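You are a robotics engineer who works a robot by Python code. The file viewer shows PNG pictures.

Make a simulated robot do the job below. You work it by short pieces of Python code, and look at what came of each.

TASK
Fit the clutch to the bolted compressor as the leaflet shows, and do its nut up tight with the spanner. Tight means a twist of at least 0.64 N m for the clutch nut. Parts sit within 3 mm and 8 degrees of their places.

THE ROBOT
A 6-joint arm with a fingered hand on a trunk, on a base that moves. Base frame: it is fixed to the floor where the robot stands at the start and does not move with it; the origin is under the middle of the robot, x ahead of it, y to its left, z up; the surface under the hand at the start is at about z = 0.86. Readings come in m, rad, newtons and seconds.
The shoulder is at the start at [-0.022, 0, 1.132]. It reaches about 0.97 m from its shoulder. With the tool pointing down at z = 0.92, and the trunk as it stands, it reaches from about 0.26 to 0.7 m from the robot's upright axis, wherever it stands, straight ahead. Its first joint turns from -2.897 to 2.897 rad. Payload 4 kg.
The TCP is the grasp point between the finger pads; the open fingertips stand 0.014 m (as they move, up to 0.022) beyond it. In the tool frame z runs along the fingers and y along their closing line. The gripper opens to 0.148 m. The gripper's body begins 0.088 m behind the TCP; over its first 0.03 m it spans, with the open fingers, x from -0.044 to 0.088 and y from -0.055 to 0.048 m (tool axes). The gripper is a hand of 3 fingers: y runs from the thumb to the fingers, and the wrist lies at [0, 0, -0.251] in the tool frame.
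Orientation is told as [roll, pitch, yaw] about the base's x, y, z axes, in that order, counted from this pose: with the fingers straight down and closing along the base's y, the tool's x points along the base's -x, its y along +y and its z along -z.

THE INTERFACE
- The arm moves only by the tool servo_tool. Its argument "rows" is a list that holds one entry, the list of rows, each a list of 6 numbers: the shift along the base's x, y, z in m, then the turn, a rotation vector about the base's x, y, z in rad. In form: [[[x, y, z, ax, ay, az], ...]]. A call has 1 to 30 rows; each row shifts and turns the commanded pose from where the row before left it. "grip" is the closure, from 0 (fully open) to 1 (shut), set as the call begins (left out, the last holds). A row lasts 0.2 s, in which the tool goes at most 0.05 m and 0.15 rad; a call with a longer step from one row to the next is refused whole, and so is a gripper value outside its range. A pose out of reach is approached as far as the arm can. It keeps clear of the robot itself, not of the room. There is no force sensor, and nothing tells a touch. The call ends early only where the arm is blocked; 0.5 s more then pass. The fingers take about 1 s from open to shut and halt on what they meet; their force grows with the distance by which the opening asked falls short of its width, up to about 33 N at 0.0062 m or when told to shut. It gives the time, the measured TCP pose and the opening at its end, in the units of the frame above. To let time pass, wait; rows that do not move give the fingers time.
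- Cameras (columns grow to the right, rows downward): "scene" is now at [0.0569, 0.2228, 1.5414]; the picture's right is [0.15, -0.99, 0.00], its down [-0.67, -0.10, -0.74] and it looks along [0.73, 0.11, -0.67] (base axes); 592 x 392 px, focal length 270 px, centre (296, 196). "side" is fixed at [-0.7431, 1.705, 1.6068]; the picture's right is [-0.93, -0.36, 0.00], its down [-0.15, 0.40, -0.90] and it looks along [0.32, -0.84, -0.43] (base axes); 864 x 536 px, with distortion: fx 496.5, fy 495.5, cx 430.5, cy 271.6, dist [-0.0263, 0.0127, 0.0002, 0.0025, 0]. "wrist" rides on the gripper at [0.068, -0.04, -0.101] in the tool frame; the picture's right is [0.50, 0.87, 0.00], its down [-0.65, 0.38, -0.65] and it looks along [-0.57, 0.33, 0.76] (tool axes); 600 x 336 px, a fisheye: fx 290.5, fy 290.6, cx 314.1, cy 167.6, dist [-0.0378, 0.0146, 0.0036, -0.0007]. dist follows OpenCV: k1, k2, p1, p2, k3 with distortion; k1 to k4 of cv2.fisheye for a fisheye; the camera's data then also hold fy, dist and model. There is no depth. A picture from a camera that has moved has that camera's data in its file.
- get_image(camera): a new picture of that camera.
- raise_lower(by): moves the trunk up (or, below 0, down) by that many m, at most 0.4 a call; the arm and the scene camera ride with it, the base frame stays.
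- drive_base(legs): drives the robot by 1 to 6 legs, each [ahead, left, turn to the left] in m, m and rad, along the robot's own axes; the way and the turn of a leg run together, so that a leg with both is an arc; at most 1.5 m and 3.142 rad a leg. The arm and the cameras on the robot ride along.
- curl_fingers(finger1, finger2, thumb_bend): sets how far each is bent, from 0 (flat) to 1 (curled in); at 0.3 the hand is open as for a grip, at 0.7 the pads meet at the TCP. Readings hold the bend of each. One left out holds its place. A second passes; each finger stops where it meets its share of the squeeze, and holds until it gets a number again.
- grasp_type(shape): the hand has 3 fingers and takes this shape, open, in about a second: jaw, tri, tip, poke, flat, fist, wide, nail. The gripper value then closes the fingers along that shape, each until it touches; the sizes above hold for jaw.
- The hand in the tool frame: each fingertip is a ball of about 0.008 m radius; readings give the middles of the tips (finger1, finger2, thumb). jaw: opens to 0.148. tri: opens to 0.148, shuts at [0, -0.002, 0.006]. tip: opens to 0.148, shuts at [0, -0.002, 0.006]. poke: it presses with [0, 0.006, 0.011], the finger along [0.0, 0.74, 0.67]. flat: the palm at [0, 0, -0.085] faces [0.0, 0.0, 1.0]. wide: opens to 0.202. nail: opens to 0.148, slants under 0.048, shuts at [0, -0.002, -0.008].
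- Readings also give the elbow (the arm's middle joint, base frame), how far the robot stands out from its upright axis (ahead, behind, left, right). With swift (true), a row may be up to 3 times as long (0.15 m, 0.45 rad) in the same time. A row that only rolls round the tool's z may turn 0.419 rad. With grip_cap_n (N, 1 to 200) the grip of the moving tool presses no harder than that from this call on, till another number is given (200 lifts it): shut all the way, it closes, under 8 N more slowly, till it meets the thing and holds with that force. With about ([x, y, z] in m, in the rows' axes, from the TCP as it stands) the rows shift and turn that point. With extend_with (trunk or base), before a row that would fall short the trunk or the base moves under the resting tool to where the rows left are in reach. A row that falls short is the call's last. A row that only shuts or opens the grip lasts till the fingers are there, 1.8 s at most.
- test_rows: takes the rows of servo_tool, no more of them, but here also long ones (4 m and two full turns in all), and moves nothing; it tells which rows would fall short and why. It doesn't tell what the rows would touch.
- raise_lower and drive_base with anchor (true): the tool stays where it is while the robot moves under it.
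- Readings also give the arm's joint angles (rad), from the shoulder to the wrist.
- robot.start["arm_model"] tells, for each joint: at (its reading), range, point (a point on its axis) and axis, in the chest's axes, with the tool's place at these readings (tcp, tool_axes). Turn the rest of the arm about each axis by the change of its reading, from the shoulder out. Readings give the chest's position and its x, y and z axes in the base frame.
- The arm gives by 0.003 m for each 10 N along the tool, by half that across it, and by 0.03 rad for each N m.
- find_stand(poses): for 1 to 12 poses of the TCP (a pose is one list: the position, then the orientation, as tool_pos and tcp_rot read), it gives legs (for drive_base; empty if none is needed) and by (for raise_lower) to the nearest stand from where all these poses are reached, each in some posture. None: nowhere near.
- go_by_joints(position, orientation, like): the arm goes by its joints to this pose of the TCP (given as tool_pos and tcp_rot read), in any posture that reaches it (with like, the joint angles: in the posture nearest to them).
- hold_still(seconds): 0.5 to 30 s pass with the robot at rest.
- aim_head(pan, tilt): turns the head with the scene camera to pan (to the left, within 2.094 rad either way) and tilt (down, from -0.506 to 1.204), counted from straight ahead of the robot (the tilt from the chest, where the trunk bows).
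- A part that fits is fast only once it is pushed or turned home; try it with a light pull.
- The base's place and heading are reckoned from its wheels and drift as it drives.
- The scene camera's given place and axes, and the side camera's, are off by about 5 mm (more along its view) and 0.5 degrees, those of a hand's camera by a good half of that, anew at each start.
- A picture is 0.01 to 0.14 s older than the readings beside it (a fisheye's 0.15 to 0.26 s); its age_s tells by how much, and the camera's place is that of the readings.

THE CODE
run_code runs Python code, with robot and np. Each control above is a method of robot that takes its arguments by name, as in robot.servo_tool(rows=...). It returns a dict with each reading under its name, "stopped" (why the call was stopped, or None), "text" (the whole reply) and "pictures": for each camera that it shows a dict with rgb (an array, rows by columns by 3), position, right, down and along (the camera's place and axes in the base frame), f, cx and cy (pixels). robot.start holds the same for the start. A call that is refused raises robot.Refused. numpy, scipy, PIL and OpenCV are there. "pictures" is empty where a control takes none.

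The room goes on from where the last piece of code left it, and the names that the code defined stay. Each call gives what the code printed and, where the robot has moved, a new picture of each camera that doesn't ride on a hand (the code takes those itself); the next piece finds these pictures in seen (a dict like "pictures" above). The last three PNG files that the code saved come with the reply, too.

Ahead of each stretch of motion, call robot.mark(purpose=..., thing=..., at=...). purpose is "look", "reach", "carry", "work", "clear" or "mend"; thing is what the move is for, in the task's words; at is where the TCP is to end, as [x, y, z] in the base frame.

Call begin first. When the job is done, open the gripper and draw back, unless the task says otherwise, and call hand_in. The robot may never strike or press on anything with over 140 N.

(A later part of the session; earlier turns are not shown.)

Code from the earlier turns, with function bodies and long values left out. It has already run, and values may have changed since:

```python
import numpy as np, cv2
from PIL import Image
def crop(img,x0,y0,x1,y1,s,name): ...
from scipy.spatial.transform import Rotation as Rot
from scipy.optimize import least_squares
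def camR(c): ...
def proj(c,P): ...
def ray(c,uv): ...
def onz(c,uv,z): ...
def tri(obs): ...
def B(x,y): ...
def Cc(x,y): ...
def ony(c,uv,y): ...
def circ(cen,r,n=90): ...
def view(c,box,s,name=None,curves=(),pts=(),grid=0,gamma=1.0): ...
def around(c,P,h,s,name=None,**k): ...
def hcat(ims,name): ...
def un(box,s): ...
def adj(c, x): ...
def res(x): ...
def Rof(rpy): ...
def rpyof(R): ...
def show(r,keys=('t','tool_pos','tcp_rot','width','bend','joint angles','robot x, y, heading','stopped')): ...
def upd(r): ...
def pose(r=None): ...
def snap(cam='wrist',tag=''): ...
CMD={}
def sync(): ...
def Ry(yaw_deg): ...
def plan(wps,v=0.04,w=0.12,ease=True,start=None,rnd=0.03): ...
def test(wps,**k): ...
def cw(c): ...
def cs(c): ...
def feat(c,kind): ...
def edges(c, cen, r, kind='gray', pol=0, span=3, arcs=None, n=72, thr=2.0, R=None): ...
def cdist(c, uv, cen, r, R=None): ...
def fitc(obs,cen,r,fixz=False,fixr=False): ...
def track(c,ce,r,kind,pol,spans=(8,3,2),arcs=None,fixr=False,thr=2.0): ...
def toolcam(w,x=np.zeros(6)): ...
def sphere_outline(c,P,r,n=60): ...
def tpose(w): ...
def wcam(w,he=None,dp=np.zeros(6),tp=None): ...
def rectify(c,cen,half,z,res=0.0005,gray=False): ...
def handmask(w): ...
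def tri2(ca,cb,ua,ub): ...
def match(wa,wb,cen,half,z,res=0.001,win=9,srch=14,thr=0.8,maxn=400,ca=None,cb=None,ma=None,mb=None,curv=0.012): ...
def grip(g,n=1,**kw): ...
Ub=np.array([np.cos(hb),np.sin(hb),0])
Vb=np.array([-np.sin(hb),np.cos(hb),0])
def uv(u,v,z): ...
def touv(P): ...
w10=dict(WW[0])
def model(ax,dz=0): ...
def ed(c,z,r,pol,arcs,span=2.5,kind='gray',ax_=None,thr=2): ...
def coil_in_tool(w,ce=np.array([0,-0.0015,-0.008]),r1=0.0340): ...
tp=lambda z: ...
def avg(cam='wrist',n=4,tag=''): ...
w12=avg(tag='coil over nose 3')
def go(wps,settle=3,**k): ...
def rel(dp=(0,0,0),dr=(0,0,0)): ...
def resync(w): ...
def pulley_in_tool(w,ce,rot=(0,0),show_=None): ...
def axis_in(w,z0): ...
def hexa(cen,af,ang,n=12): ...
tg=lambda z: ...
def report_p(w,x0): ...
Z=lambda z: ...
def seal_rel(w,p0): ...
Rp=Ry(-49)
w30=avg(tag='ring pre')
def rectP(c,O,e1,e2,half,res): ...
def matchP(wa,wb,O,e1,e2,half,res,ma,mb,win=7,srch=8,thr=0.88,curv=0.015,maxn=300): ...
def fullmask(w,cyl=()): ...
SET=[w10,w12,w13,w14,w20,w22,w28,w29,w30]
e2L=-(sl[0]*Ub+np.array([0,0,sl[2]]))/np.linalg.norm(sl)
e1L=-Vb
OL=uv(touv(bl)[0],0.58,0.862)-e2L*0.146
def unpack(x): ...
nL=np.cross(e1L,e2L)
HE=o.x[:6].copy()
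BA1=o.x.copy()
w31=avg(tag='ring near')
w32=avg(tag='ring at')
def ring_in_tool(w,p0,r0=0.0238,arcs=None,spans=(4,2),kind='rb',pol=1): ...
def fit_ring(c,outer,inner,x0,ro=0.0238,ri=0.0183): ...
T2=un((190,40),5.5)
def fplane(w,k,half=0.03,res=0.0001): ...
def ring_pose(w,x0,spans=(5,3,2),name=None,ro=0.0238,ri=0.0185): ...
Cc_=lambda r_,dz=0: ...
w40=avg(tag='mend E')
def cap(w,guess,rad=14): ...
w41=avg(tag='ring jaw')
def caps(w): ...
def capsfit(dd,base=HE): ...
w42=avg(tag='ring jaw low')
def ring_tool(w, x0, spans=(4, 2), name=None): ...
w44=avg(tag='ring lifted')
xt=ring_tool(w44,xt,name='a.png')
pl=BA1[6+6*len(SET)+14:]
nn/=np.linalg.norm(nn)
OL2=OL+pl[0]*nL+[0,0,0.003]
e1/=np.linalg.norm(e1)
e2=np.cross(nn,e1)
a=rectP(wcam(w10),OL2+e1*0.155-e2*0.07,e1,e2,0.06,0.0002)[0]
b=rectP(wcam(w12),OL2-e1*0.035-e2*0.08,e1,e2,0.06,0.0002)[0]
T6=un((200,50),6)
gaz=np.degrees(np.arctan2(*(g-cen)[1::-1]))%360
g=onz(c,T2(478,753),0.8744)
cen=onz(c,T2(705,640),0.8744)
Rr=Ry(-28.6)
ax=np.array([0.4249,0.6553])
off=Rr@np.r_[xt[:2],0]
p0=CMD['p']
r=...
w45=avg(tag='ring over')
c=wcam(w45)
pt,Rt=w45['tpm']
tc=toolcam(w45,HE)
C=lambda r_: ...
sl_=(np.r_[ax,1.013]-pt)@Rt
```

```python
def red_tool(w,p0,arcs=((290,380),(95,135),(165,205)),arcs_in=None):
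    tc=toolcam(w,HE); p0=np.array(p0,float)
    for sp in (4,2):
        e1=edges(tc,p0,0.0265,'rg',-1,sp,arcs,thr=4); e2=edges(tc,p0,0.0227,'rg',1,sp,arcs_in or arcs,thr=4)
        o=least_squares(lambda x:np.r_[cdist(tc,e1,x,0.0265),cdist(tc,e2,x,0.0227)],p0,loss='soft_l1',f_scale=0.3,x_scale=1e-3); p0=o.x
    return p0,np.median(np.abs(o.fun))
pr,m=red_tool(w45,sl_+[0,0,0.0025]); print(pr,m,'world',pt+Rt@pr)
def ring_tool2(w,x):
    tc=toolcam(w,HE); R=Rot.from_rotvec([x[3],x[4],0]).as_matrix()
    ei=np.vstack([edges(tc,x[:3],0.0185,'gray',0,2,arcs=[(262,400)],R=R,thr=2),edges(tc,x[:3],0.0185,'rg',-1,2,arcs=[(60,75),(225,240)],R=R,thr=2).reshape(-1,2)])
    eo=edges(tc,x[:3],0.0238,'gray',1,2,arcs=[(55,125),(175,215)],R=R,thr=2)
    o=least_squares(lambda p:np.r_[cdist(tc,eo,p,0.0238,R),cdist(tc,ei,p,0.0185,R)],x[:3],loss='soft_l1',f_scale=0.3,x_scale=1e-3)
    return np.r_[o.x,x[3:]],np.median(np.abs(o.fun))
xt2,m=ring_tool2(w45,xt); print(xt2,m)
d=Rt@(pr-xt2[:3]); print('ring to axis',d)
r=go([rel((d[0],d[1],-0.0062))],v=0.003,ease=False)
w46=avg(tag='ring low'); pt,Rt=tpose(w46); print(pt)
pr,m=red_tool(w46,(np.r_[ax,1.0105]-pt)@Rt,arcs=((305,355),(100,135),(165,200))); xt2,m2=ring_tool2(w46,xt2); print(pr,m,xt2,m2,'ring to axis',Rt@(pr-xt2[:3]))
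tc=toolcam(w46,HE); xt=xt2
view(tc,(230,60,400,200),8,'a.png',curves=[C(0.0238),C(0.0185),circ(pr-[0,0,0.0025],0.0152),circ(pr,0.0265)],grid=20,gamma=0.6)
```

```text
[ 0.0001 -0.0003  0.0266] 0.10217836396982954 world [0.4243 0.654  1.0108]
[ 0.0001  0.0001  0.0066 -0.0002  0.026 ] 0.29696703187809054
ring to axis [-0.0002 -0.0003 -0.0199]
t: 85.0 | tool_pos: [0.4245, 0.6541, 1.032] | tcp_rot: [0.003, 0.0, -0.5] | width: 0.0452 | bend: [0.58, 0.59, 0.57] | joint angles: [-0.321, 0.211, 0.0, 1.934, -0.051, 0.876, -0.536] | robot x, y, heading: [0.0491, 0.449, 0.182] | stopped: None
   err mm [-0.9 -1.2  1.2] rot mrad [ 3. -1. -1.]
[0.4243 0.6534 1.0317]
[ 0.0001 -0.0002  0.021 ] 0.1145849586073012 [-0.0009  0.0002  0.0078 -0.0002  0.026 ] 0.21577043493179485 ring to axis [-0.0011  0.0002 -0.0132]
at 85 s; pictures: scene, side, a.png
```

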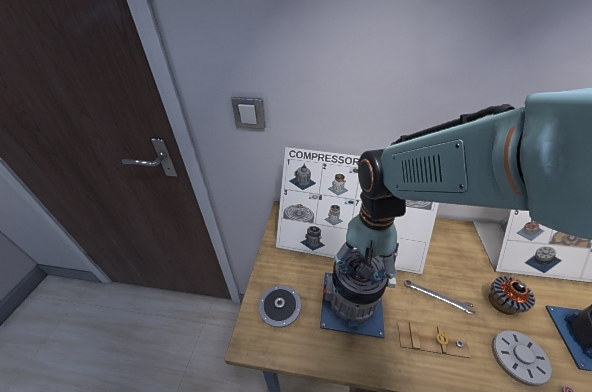

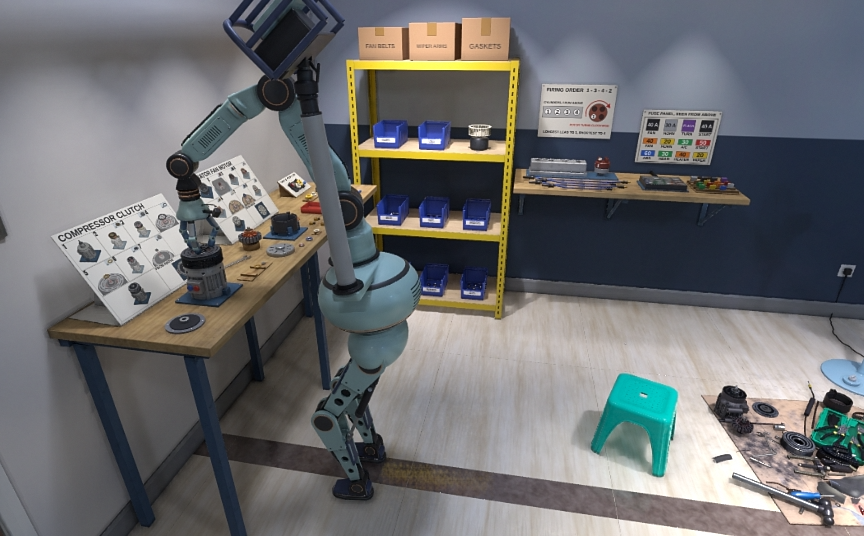

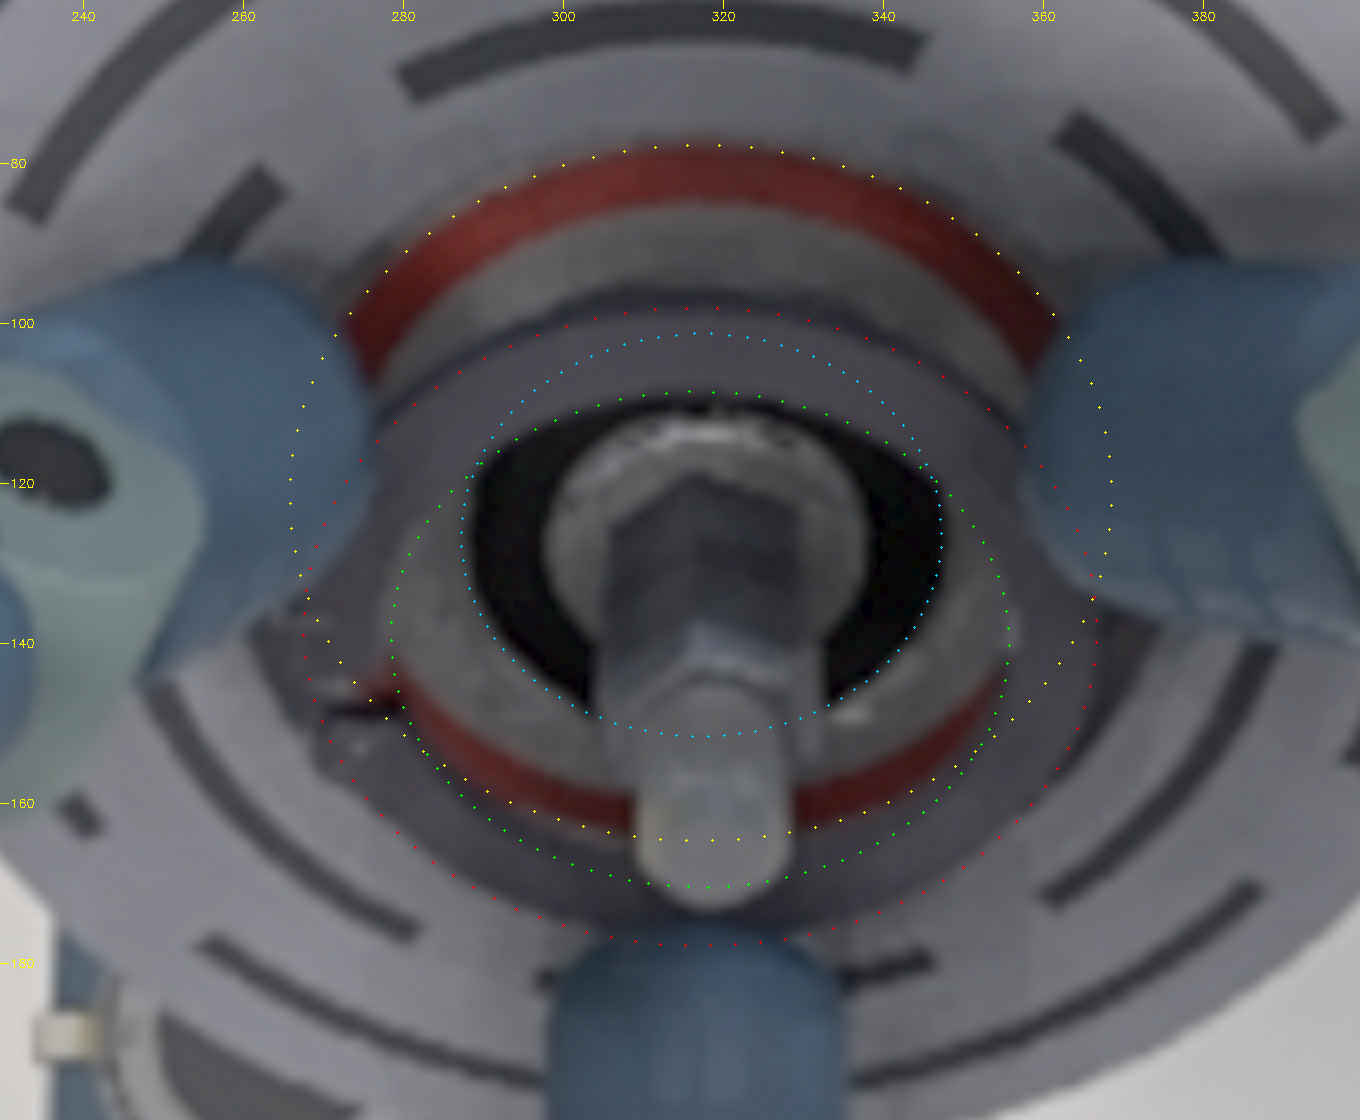

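```python
r=grip(0.62,n=3)
w47=avg(tag='ring released'); pt,Rt=tpose(w47); tc=toolcam(w47,HE); print(pt)
view(tc,(230,50,400,190),8,'a.png',curves=[circ(pr-[0,0,0.0027],0.0238),circ(pr-[0,0,0.0027],0.0185),circ(pr-[0,0,0.0025],0.0152),circ(pr,0.0265)],grid=20,gamma=0.55)
```

```text
t: 86.4 | tool_pos: [0.4245, 0.6541, 1.0321] | tcp_rot: [0.003, 0.0, -0.5] | width: 0.0571 | bend: [0.55, 0.55, 0.54] | joint angles: [-0.321, 0.211, 0.0, 1.934, -0.051, 0.876, -0.536] | robot x, y, heading: [0.0491, 0.449, 0.182] | stopped: None
   tips [[0.0307, 0.0188, 0.0063], [-0.0312, 0.0177, 0.0062], [0.0003, -0.0354, 0.006]]
[0.4243 0.6534 1.0318]
at 86 s; pictures: scene, side, a.png
```

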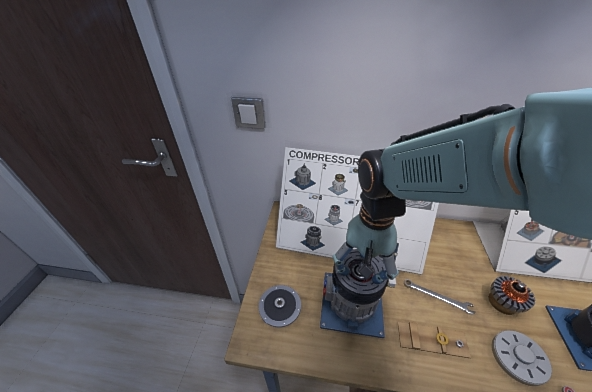

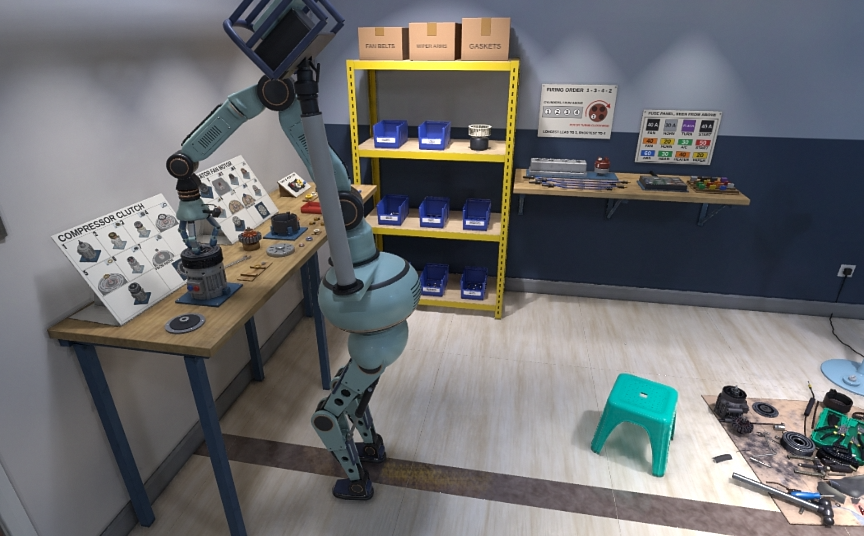

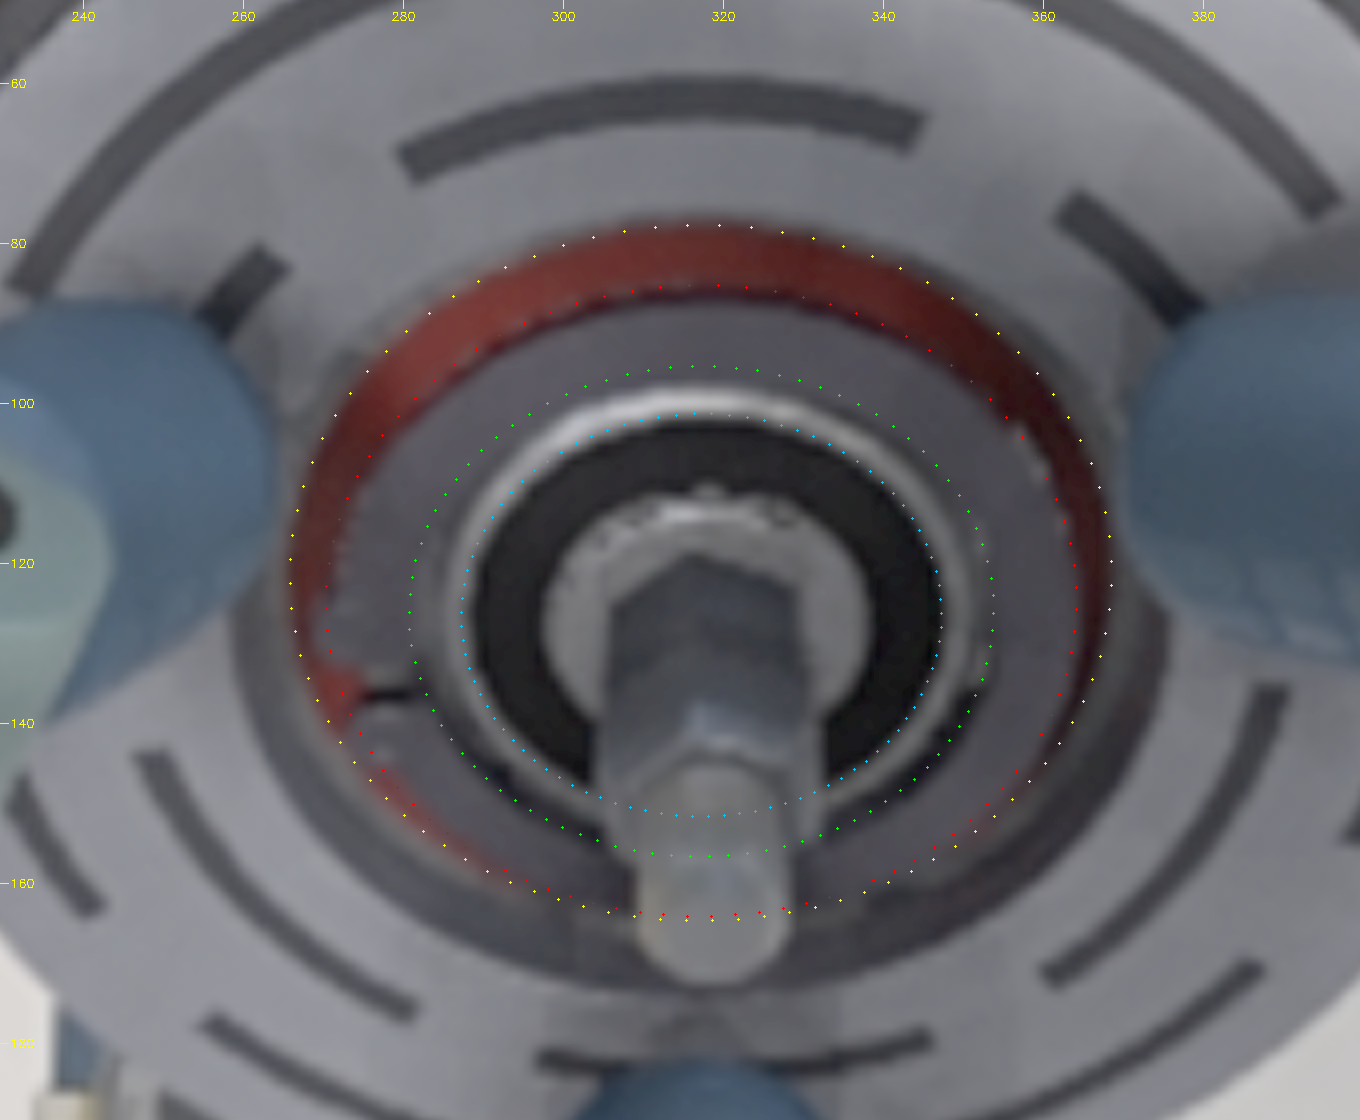

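```python
def ring_seat(w,pr0,name=None,arcs_r=((290,380),)):
    tc=toolcam(w,HE); p=np.array(pr0,float)
    for sp in (4,2):
        e1=edges(tc,p,0.0265,'rg',-1,sp,arcs_r,thr=3); es=edges(tc,p-[0,0,0.0031],0.015,'gray',1,sp,[(215,445)],thr=3)
        o=least_squares(lambda x:np.r_[cdist(tc,e1,x[:3],0.0265),cdist(tc,es,x[:3]-[0,0,x[3]],0.015)],np.r_[p,0.0031],loss='soft_l1',f_scale=0.3,x_scale=1e-3); p=o.x[:3]
    q=p-[0,0,0.003]
    for sp in (3,2):
        eo=np.vstack([edges(tc,q,0.0238,'gray',-1,sp,[(290,370)],thr=2).reshape(-1,2),edges(tc,q,0.0238,'rg',1,sp,[(30,75),(190,205),(255,275)],thr=2).reshape(-1,2)])
        ei=edges(tc,q,0.0185,'gray',1,sp,[(85,120),(178,215)],thr=2).reshape(-1,2)
        o2=least_squares(lambda x:np.r_[cdist(tc,eo,x,0.0238),cdist(tc,ei,x,0.0185)],q,loss='soft_l1',f_scale=0.3,x_scale=1e-3); q=o2.x
    print('bearing',p,'seal above',o.x[3],'ring - bearing',q-p,np.median(np.abs(o2.fun)))
    if name: view(tc,(230,50,400,200),8,name,pts=np.vstack([eo,ei]),grid=20,gamma=0.55)
    return p,q
pr,q=ring_seat(w47,pr,arcs_r=((250,410),))
robot.mark(purpose='work',thing='snap ring',at=[0.4245,0.654,1.027])
r=grip(0.818,n=1,grip_cap_n=200)
r=go([rel((0,0,-0.012))],v=0.003,ease=False); print(r['fingertips'])
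w48=avg(tag='ring pressed'); pt,Rt=tpose(w48); print(pt,[pt+Rt@np.array(t) for t in w48['tips']])
view(toolcam(w48,HE),(230,50,400,200),8,'a.png',grid=20,gamma=0.55)
```

```text
bearing [ 0.001  -0.0005  0.019 ] seal above 0.0017917109660735239 ring - bearing [-0.002   0.0014 -0.0001] 0.14784891344036677
t: 87.7 | tool_pos: [0.4243, 0.6539, 1.0321] | tcp_rot: [0.003, 0.0, -0.5] | width: 0.0261 | bend: [0.62, 0.62, 0.63] | joint angles: [-0.319, 0.211, 0.0, 1.934, -0.051, 0.876, -0.536] | robot x, y, heading: [0.0491, 0.4489, 0.182] | stopped: None
   tips [[0.0195, 0.0109, 0.0071], [-0.0197, 0.012, 0.0057], [-0.0002, -0.0218, 0.0058]]
t: 89.6 | tool_pos: [0.4244, 0.6553, 1.0267] | tcp_rot: [0.01, 0.0, -0.497] | width: 0.0274 | bend: [0.63, 0.63, 0.62] | joint angles: [-0.314, 0.218, 0.0, 1.943, -0.044, 0.853, -0.546] | robot x, y, heading: [0.0491, 0.449, 0.182] | stopped: None
   err mm [-1.   0.   7.9] rot mrad [ 9. -5.  2.]
[[0.019, 0.0104, 0.0063], [-0.0181, 0.0101, 0.006], [-0.0002, -0.0218, 0.0058]]
[0.4242 0.655  1.0268] [array([0.4125, 0.6732, 1.0206]), array([0.4449, 0.6553, 1.0209]), array([0.414 , 0.6358, 1.0208])]
at 90 s; pictures: scene, side, a.png
```

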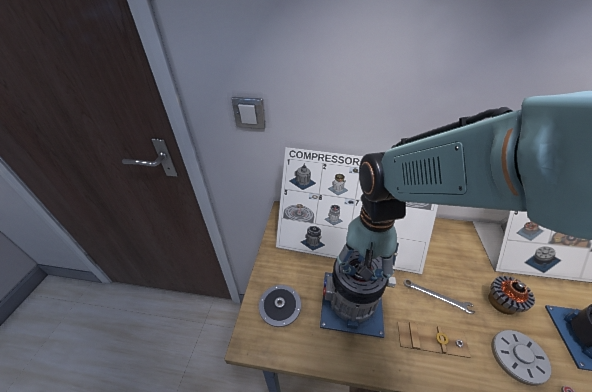

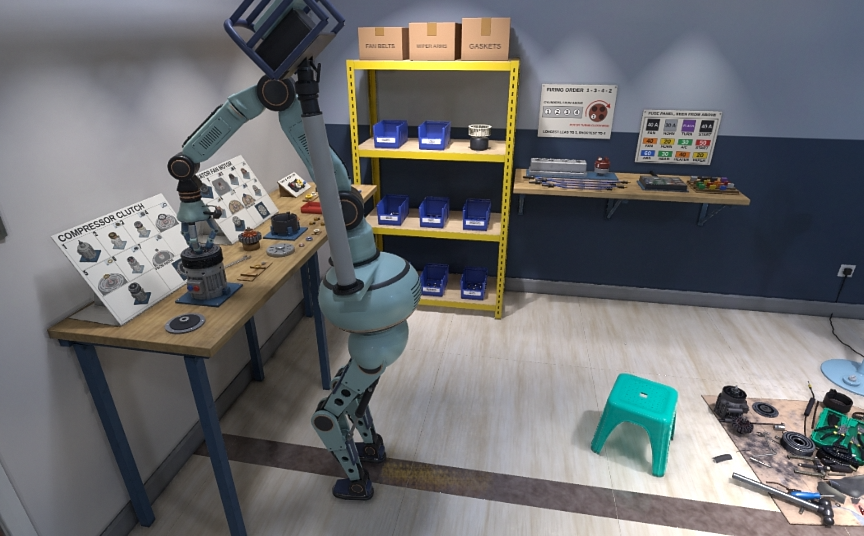

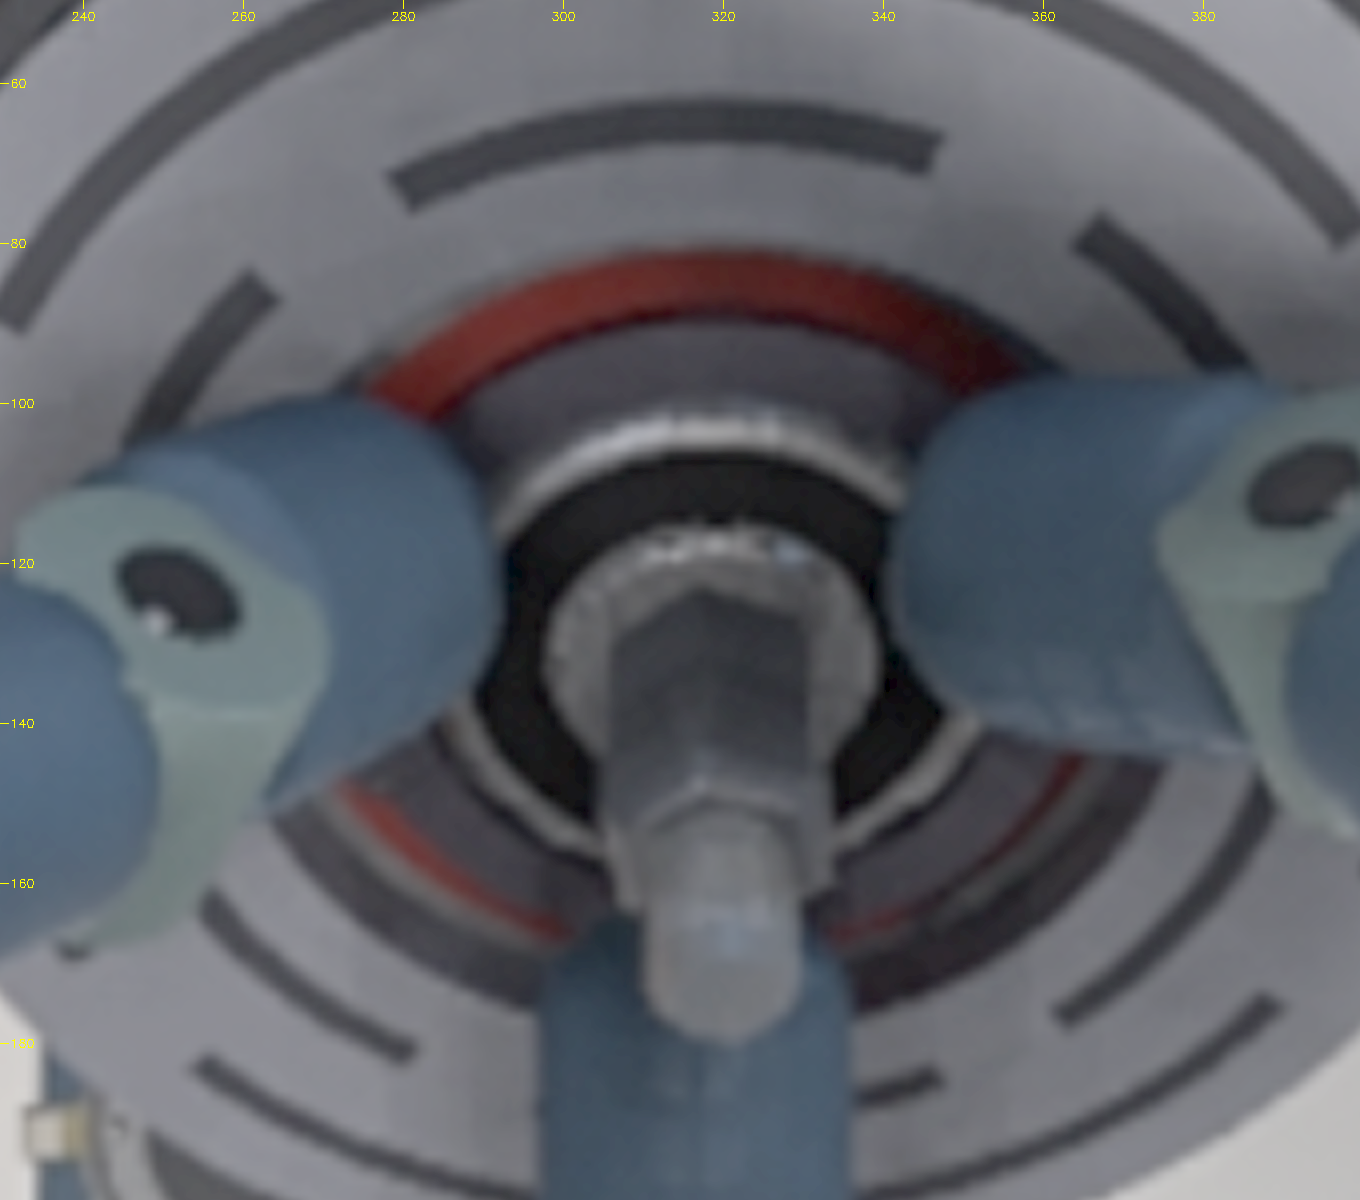

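```python
r=go([rel((0,0,-0.004))],v=0.002,ease=False,settle=1); pt,Rt=pose(); print([pt+Rt@np.array(t) for t in r['fingertips']])
robot.mark(purpose='clear',thing='snap ring',at=[0.4245,0.654,1.07])
r=go([rel((0,0,0.03))],v=0.015,ease=True,grip=0.75)
w49=avg(tag='ring seated'); pt,Rt=tpose(w49); tc=toolcam(w49,HE); print(pt)
p0=(np.r_[ax,1.0105]-pt)@Rt; pr,m=red_tool(w49,p0,arcs=((285,375),),arcs_in=((0,1),)) if False else (p0,0)
e,a,b,m=track(tc,p0-[0,0,0.003],0.015,'gray',1,spans=(4,2),arcs=[(260,400)],fixr=True); print(a,p0)
view(tc,(245,45,390,175),9,'a.png',curves=[circ(a+[0,0,0.0004],0.0238),circ(a+[0,0,0.0004],0.0185),circ(a+[0,0,0.0031],0.0265)],grid=20,gamma=0.55)
# shim and nut from earlier pictures
def yel(c):
    im=c['rgb'].astype(float); d=dict(c); d['rgb']=np.repeat((200*(im[...,1]-im[...,2])/(im.mean(2)+20))[...,None],3,2); return d
ob=[];obi=[]; s0=np.array([0.4025,0.4465,0.873])
for w in (w30,w31,w40,w41,w42,w44):
    c=wcam(w); e,a,b,m=track(yel(c),s0,0.0122,'gray',-1,spans=(5,2),arcs=[(240,440)],thr=3); ob.append((c,e))
    e2,a2,b2,m2=track(yel(c),a,0.0072,'gray',1,spans=(2,2),arcs=[(70,260)],thr=3); obi.append((c,e2)); print(w['tag'],a,b,m,a2,b2,m2)
print(fitc(ob,s0,0.0122),fitc(obi,s0,0.0072))
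```

```text
t: 90.7 | tool_pos: [0.4248, 0.6556, 1.0264] | tcp_rot: [0.015, -0.003, -0.498] | width: 0.0282 | bend: [0.63, 0.63, 0.62] | joint angles: [-0.316, 0.218, 0.0, 1.946, -0.044, 0.846, -0.546] | robot x, y, heading: [0.0491, 0.4489, 0.182] | stopped: None
   err mm [-0.6  0.3 11.6] rot mrad [ 12. -10.   1.]
[array([0.4125, 0.6733, 1.0217]), array([0.4453, 0.6554, 1.0217]), array([0.4146, 0.6364, 1.0203])]
t: 92.2 | tool_pos: [0.4245, 0.6548, 1.0447] | tcp_rot: [0.002, 0.0, -0.498] | width: 0.0382 | bend: [0.6, 0.6, 0.6] | joint angles: [-0.321, 0.19, 0.0, 1.918, -0.051, 0.915, -0.538] | robot x, y, heading: [0.0491, 0.449, 0.182] | stopped: None
   err mm [-0.9 -0.5 -0.1] rot mrad [ 2. -1.  1.]
[0.4249 0.6544 1.0454]
[ 0.001  -0.      0.0319] [0.0003 0.0007 0.0349]
ring pre [0.4021 0.4455 0.873 ] 0.013148609213318205 0.18493760093167563 [0.4027 0.4463 0.873 ] 0.007131598289422659 0.20270544338403856
ring near [0.4029 0.4443 0.873 ] 0.013359620143112545 0.20907353539555978 [0.4039 0.4446 0.873 ] 0.007482582845888562 0.24282447470535556
mend E [0.4022 0.4443 0.873 ] 0.013250141599620555 0.19799294735735862 [0.403  0.4444 0.873 ] 0.00735594436270296 0.2065966289897469
ring jaw [0.4031 0.4447 0.873 ] 0.01319418933031392 0.148805153908975 [0.4039 0.4452 0.873 ] 0.0073437519390746366 0.15628539410446265
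ring jaw low [0.4022 0.4453 0.873 ] 0.013144807841191031 0.18224957383061796 [0.403  0.4457 0.873 ] 0.007265040160276074 0.1590461966070508
ring lifted [0.4032 0.4454 0.873 ] 0.012960150528300981 0.24470875378358406 [0.4037 0.4458 0.873 ] 0.007327112786300643 0.1922711363543455
(array([0.4016, 0.4458, 0.8744]), np.float64(0.013086969510182619), np.float64(0.5806891793194603)) (array([0.4013, 0.4471, 0.876 ]), np.float64(0.007183090875422964), np.float64(0.6446844471363073))
at 92 s; pictures: scene, side, a.png
```

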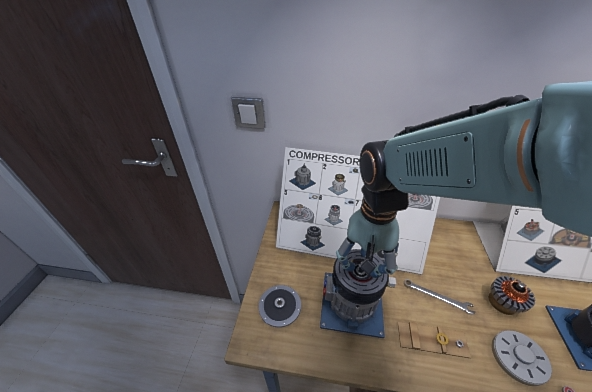

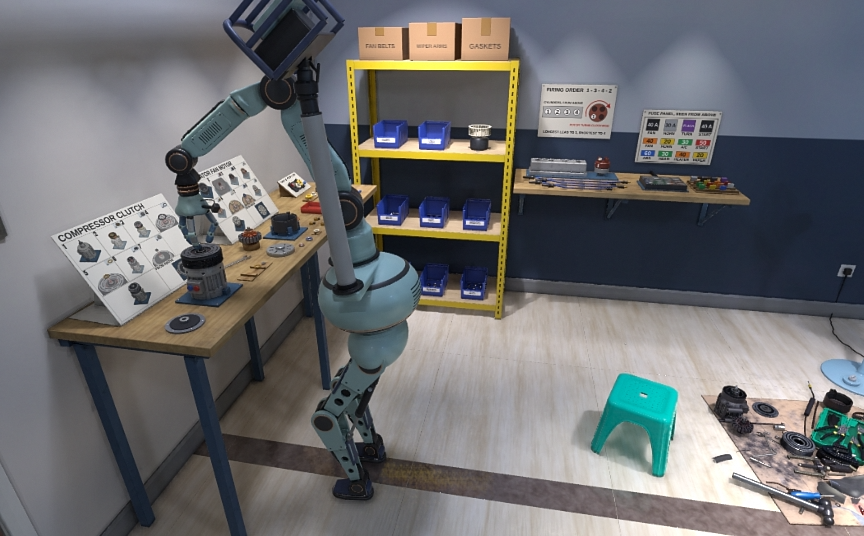

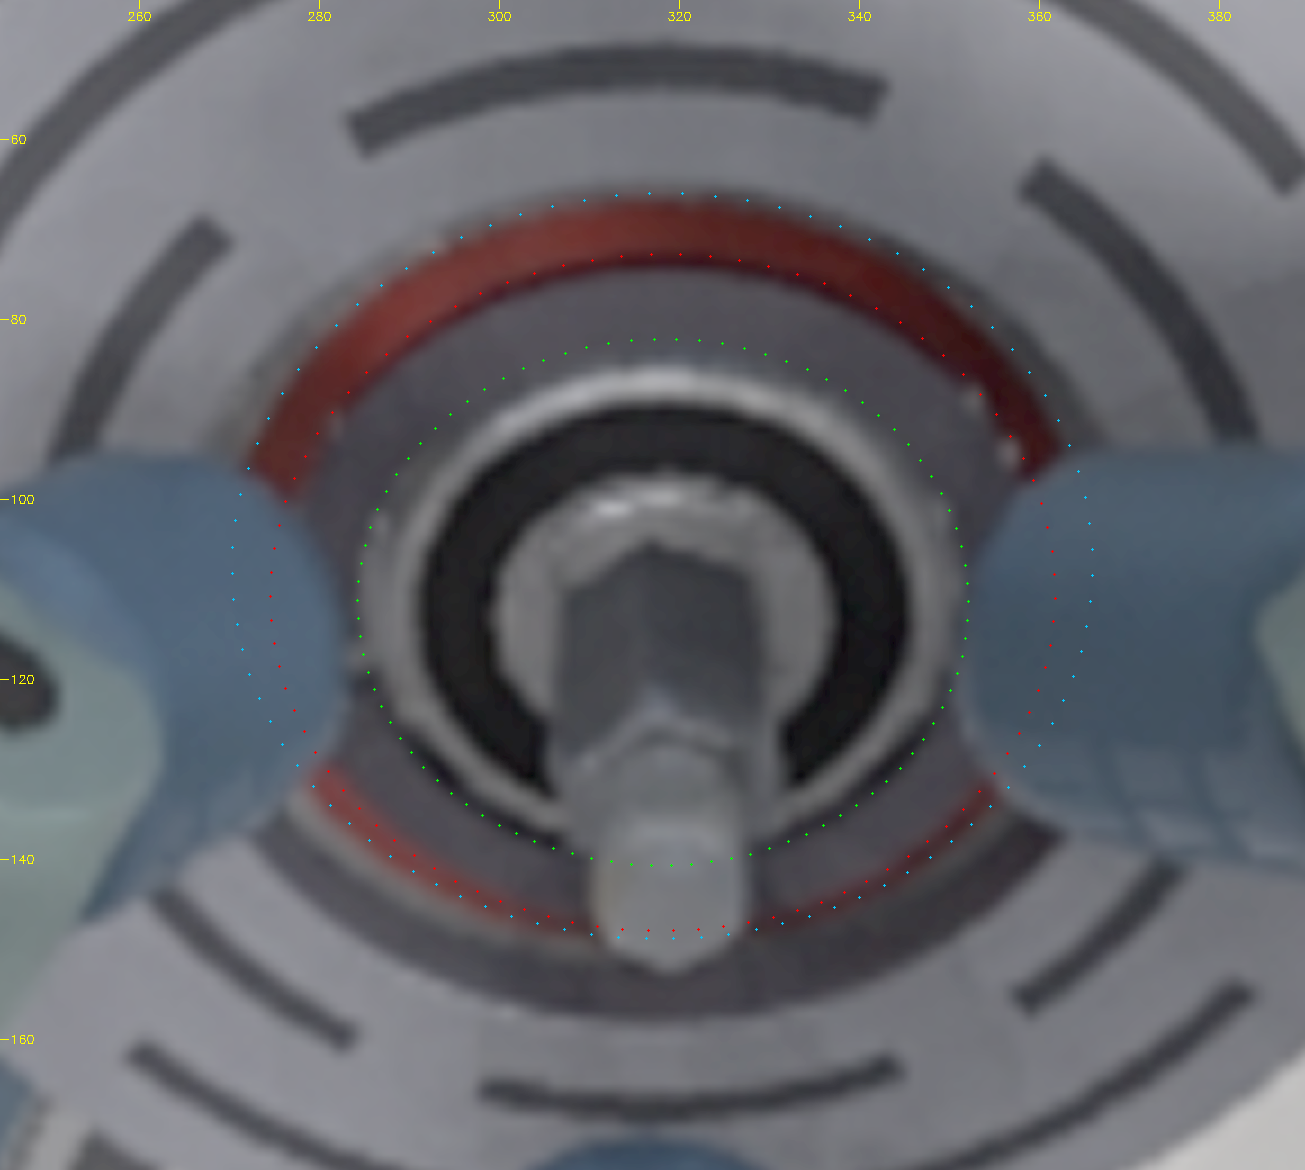

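```python
def rect_uv(c,cu,cv_,z,half,res):
    # picture right = -v, picture up = +u
    im,f,q=rectP(c,uv(cu,cv_,z),-Vb,-Ub,half,res); im=(255*(im/255.)**0.75).astype(np.uint8); n=len(im)
    for k in np.arange(-half,half,0.005):
        val=round((cv_-k)/0.005)*0.005; X=int((cv_-val)/res+(n-1)/2); cv2.line(im,(X,0),(X,10),(255,255,0),1); cv2.putText(im,'%d'%round(val*1000),(X-12,22),0,0.38,(255,255,0),1)
        val=round((cu-k)/0.005)*0.005; Y=int((cu-val)/res+(n-1)/2); cv2.line(im,(0,Y),(10,Y),(255,255,0),1); cv2.putText(im,'%d'%round(val*1000),(12,Y+4),0,0.38,(255,255,0),1)
    return im
hcat([rect_uv(wcam(w),0.48,0.35,0.872,0.04,0.0001) for w in (w44,w41)],'a.png')
hcat([rect_uv(wcam(w),0.48,0.35,0.872,0.04,0.0001) for w in (w30,w31)],'b.png')
```

```text
at 92 s; pictures: a.png, b.png
```

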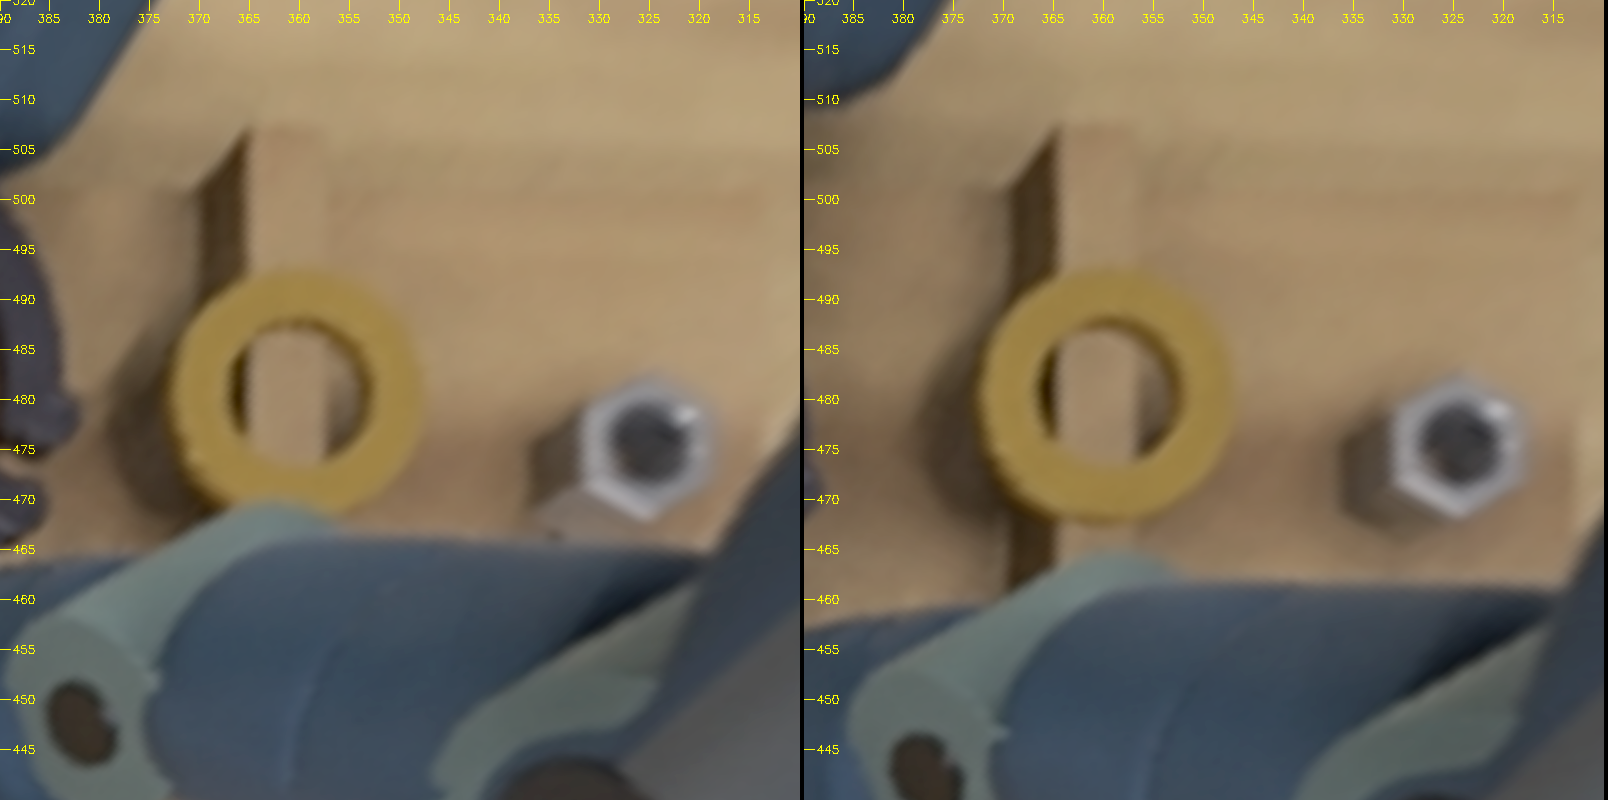

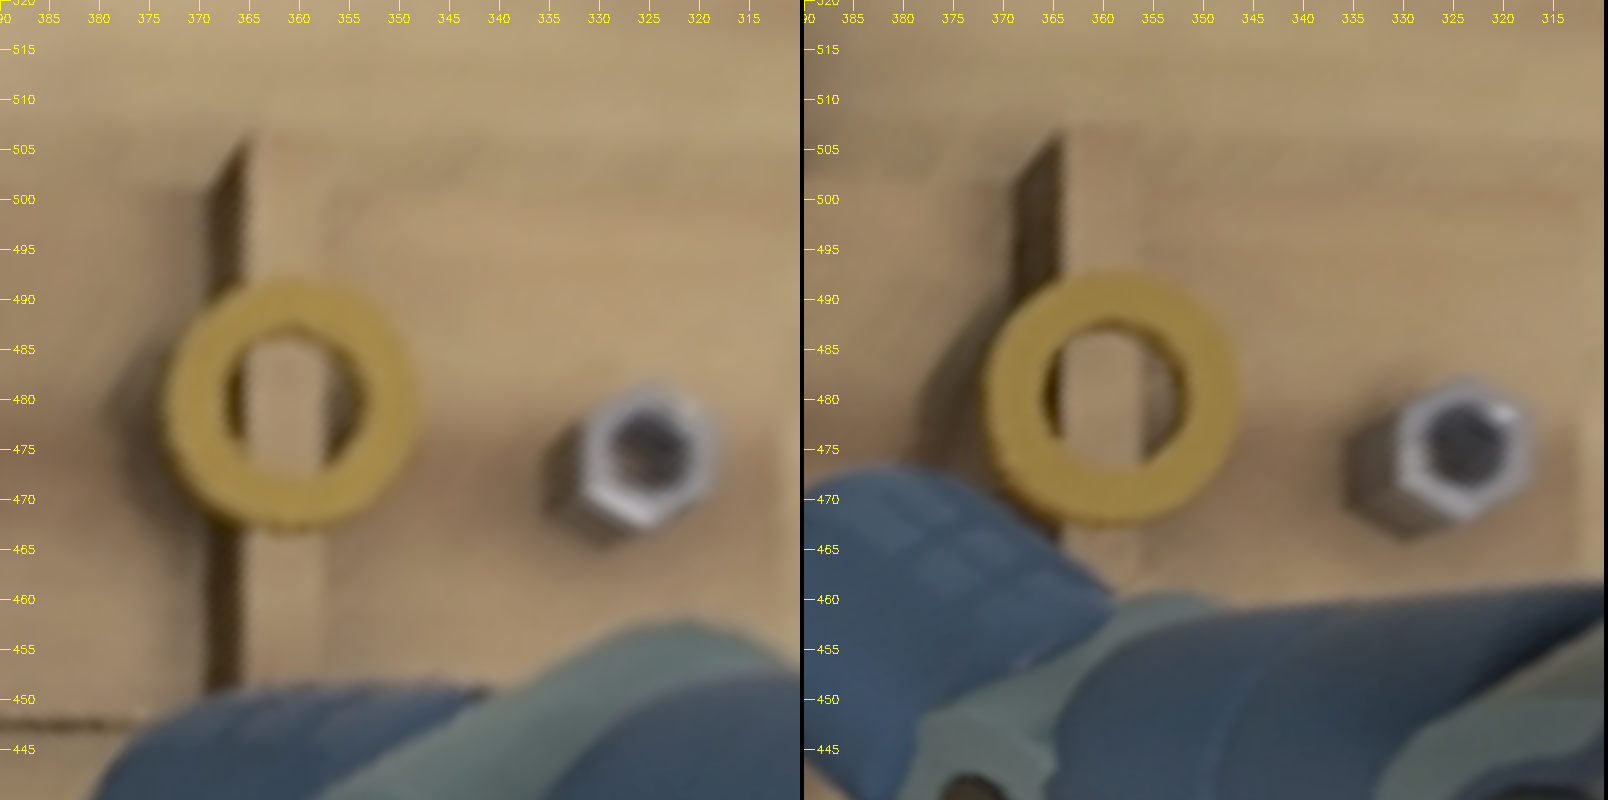

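```python
resync(w49); robot.mark(purpose='reach',thing='shim',at=[0.403,0.443,0.88])
sh=uv(0.4793,0.3592,0.8729); p0=CMD['p']
r=go([(p0+[0,-0.002,0.028],None),(uv(0.50,0.46,1.07),Ry(-38)),(uv(0.481,0.375,0.99),Rp),(sh+[0,0,0.06],None),(sh+[0,0,0.019],None)],v=0.035,grip=0.755); print(r['fingertips'])
w50=avg(tag='shim pre'); c=wcam(w50); pt,Rt=w50['tpm']; print(touv(pt),rpyof(Rt)); tc=toolcam(w50,HE)
def shim_tool(w,p0,ro=0.0126,ri=0.0073,name=None,box=(260,80,375,180),arcs_o=((55,125),(175,245)),spans=(5,2)):
    tc=toolcam(w,HE); y=yel(tc); p=np.array(p0,float)
    for sp in spans:
        eo=edges(y,p,ro,'gray',-1,sp,arcs_o,thr=3).reshape(-1,2); ei=edges(y,p,ri,'gray',1,min(sp,3),[(235,425)],thr=3).reshape(-1,2)
        o=least_squares(lambda x:np.r_[cdist(tc,eo,x,ro),cdist(tc,ei,x,ri),(x[2]-p0[2])/0.001],p,loss='soft_l1',f_scale=0.3,x_scale=1e-3); p=o.x
    if name: view(tc,box,10,name,curves=[circ(p,ro),circ(p,ri,50)]+[sphere_outline(tc,t,0.008) for t in w['tips']],grid=10,gamma=0.7)
    print('shim in tool',p,np.median(np.abs(o.fun)),len(eo),len(ei)); return p
e,a,b,m=track(yel(c),uv(0.4793,0.3612,0.8729),0.0126,'gray',-1,spans=(5,2),arcs=[(240,440)],thr=3); print(touv(a),b,m)
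e2,a2,b2,m2=track(yel(c),a,0.0072,'gray',1,spans=(2,2),arcs=[(70,260)],thr=3); print(touv(a2),b2,m2)
ps=shim_tool(w50,(uv(0.4793,0.3612,0.8729)-pt)@Rt,name='a.png',box=(250,70,385,180))
Image.fromarray(rect_uv(c,0.48,0.35,0.8717,0.04,0.0001)).save('b.png')
```

```text
t: 95.3 | tool_pos: [0.4044, 0.4439, 0.8926] | tcp_rot: [-0.001, 0.0, -0.851] | width: 0.0373 | bend: [0.6, 0.6, 0.6] | joint angles: [0.188, 0.358, 0.0, 2.265, 0.058, 0.398, -0.773] | robot x, y, heading: [0.0491, 0.449, 0.182] | stopped: None
   err mm [1.1 1.  0.7] rot mrad [-1.  1.  4.]
[[0.0233, 0.0131, 0.0051], [-0.0228, 0.0125, 0.0059], [-0.0002, -0.0265, 0.0066]]
[0.4806 0.3595 0.8921] [-0.0021 -0.0007 -0.8516]
[0.4797 0.3616 0.8729] 0.01321321289260049 0.3256996064517428
[0.4806 0.3617 0.8729] 0.007367848998468891 0.3628609564747013
shim in tool [-0.0011  0.0015  0.0225] 0.6182716761133205 26 37
at 95 s; pictures: scene, side, a.png, b.png
```

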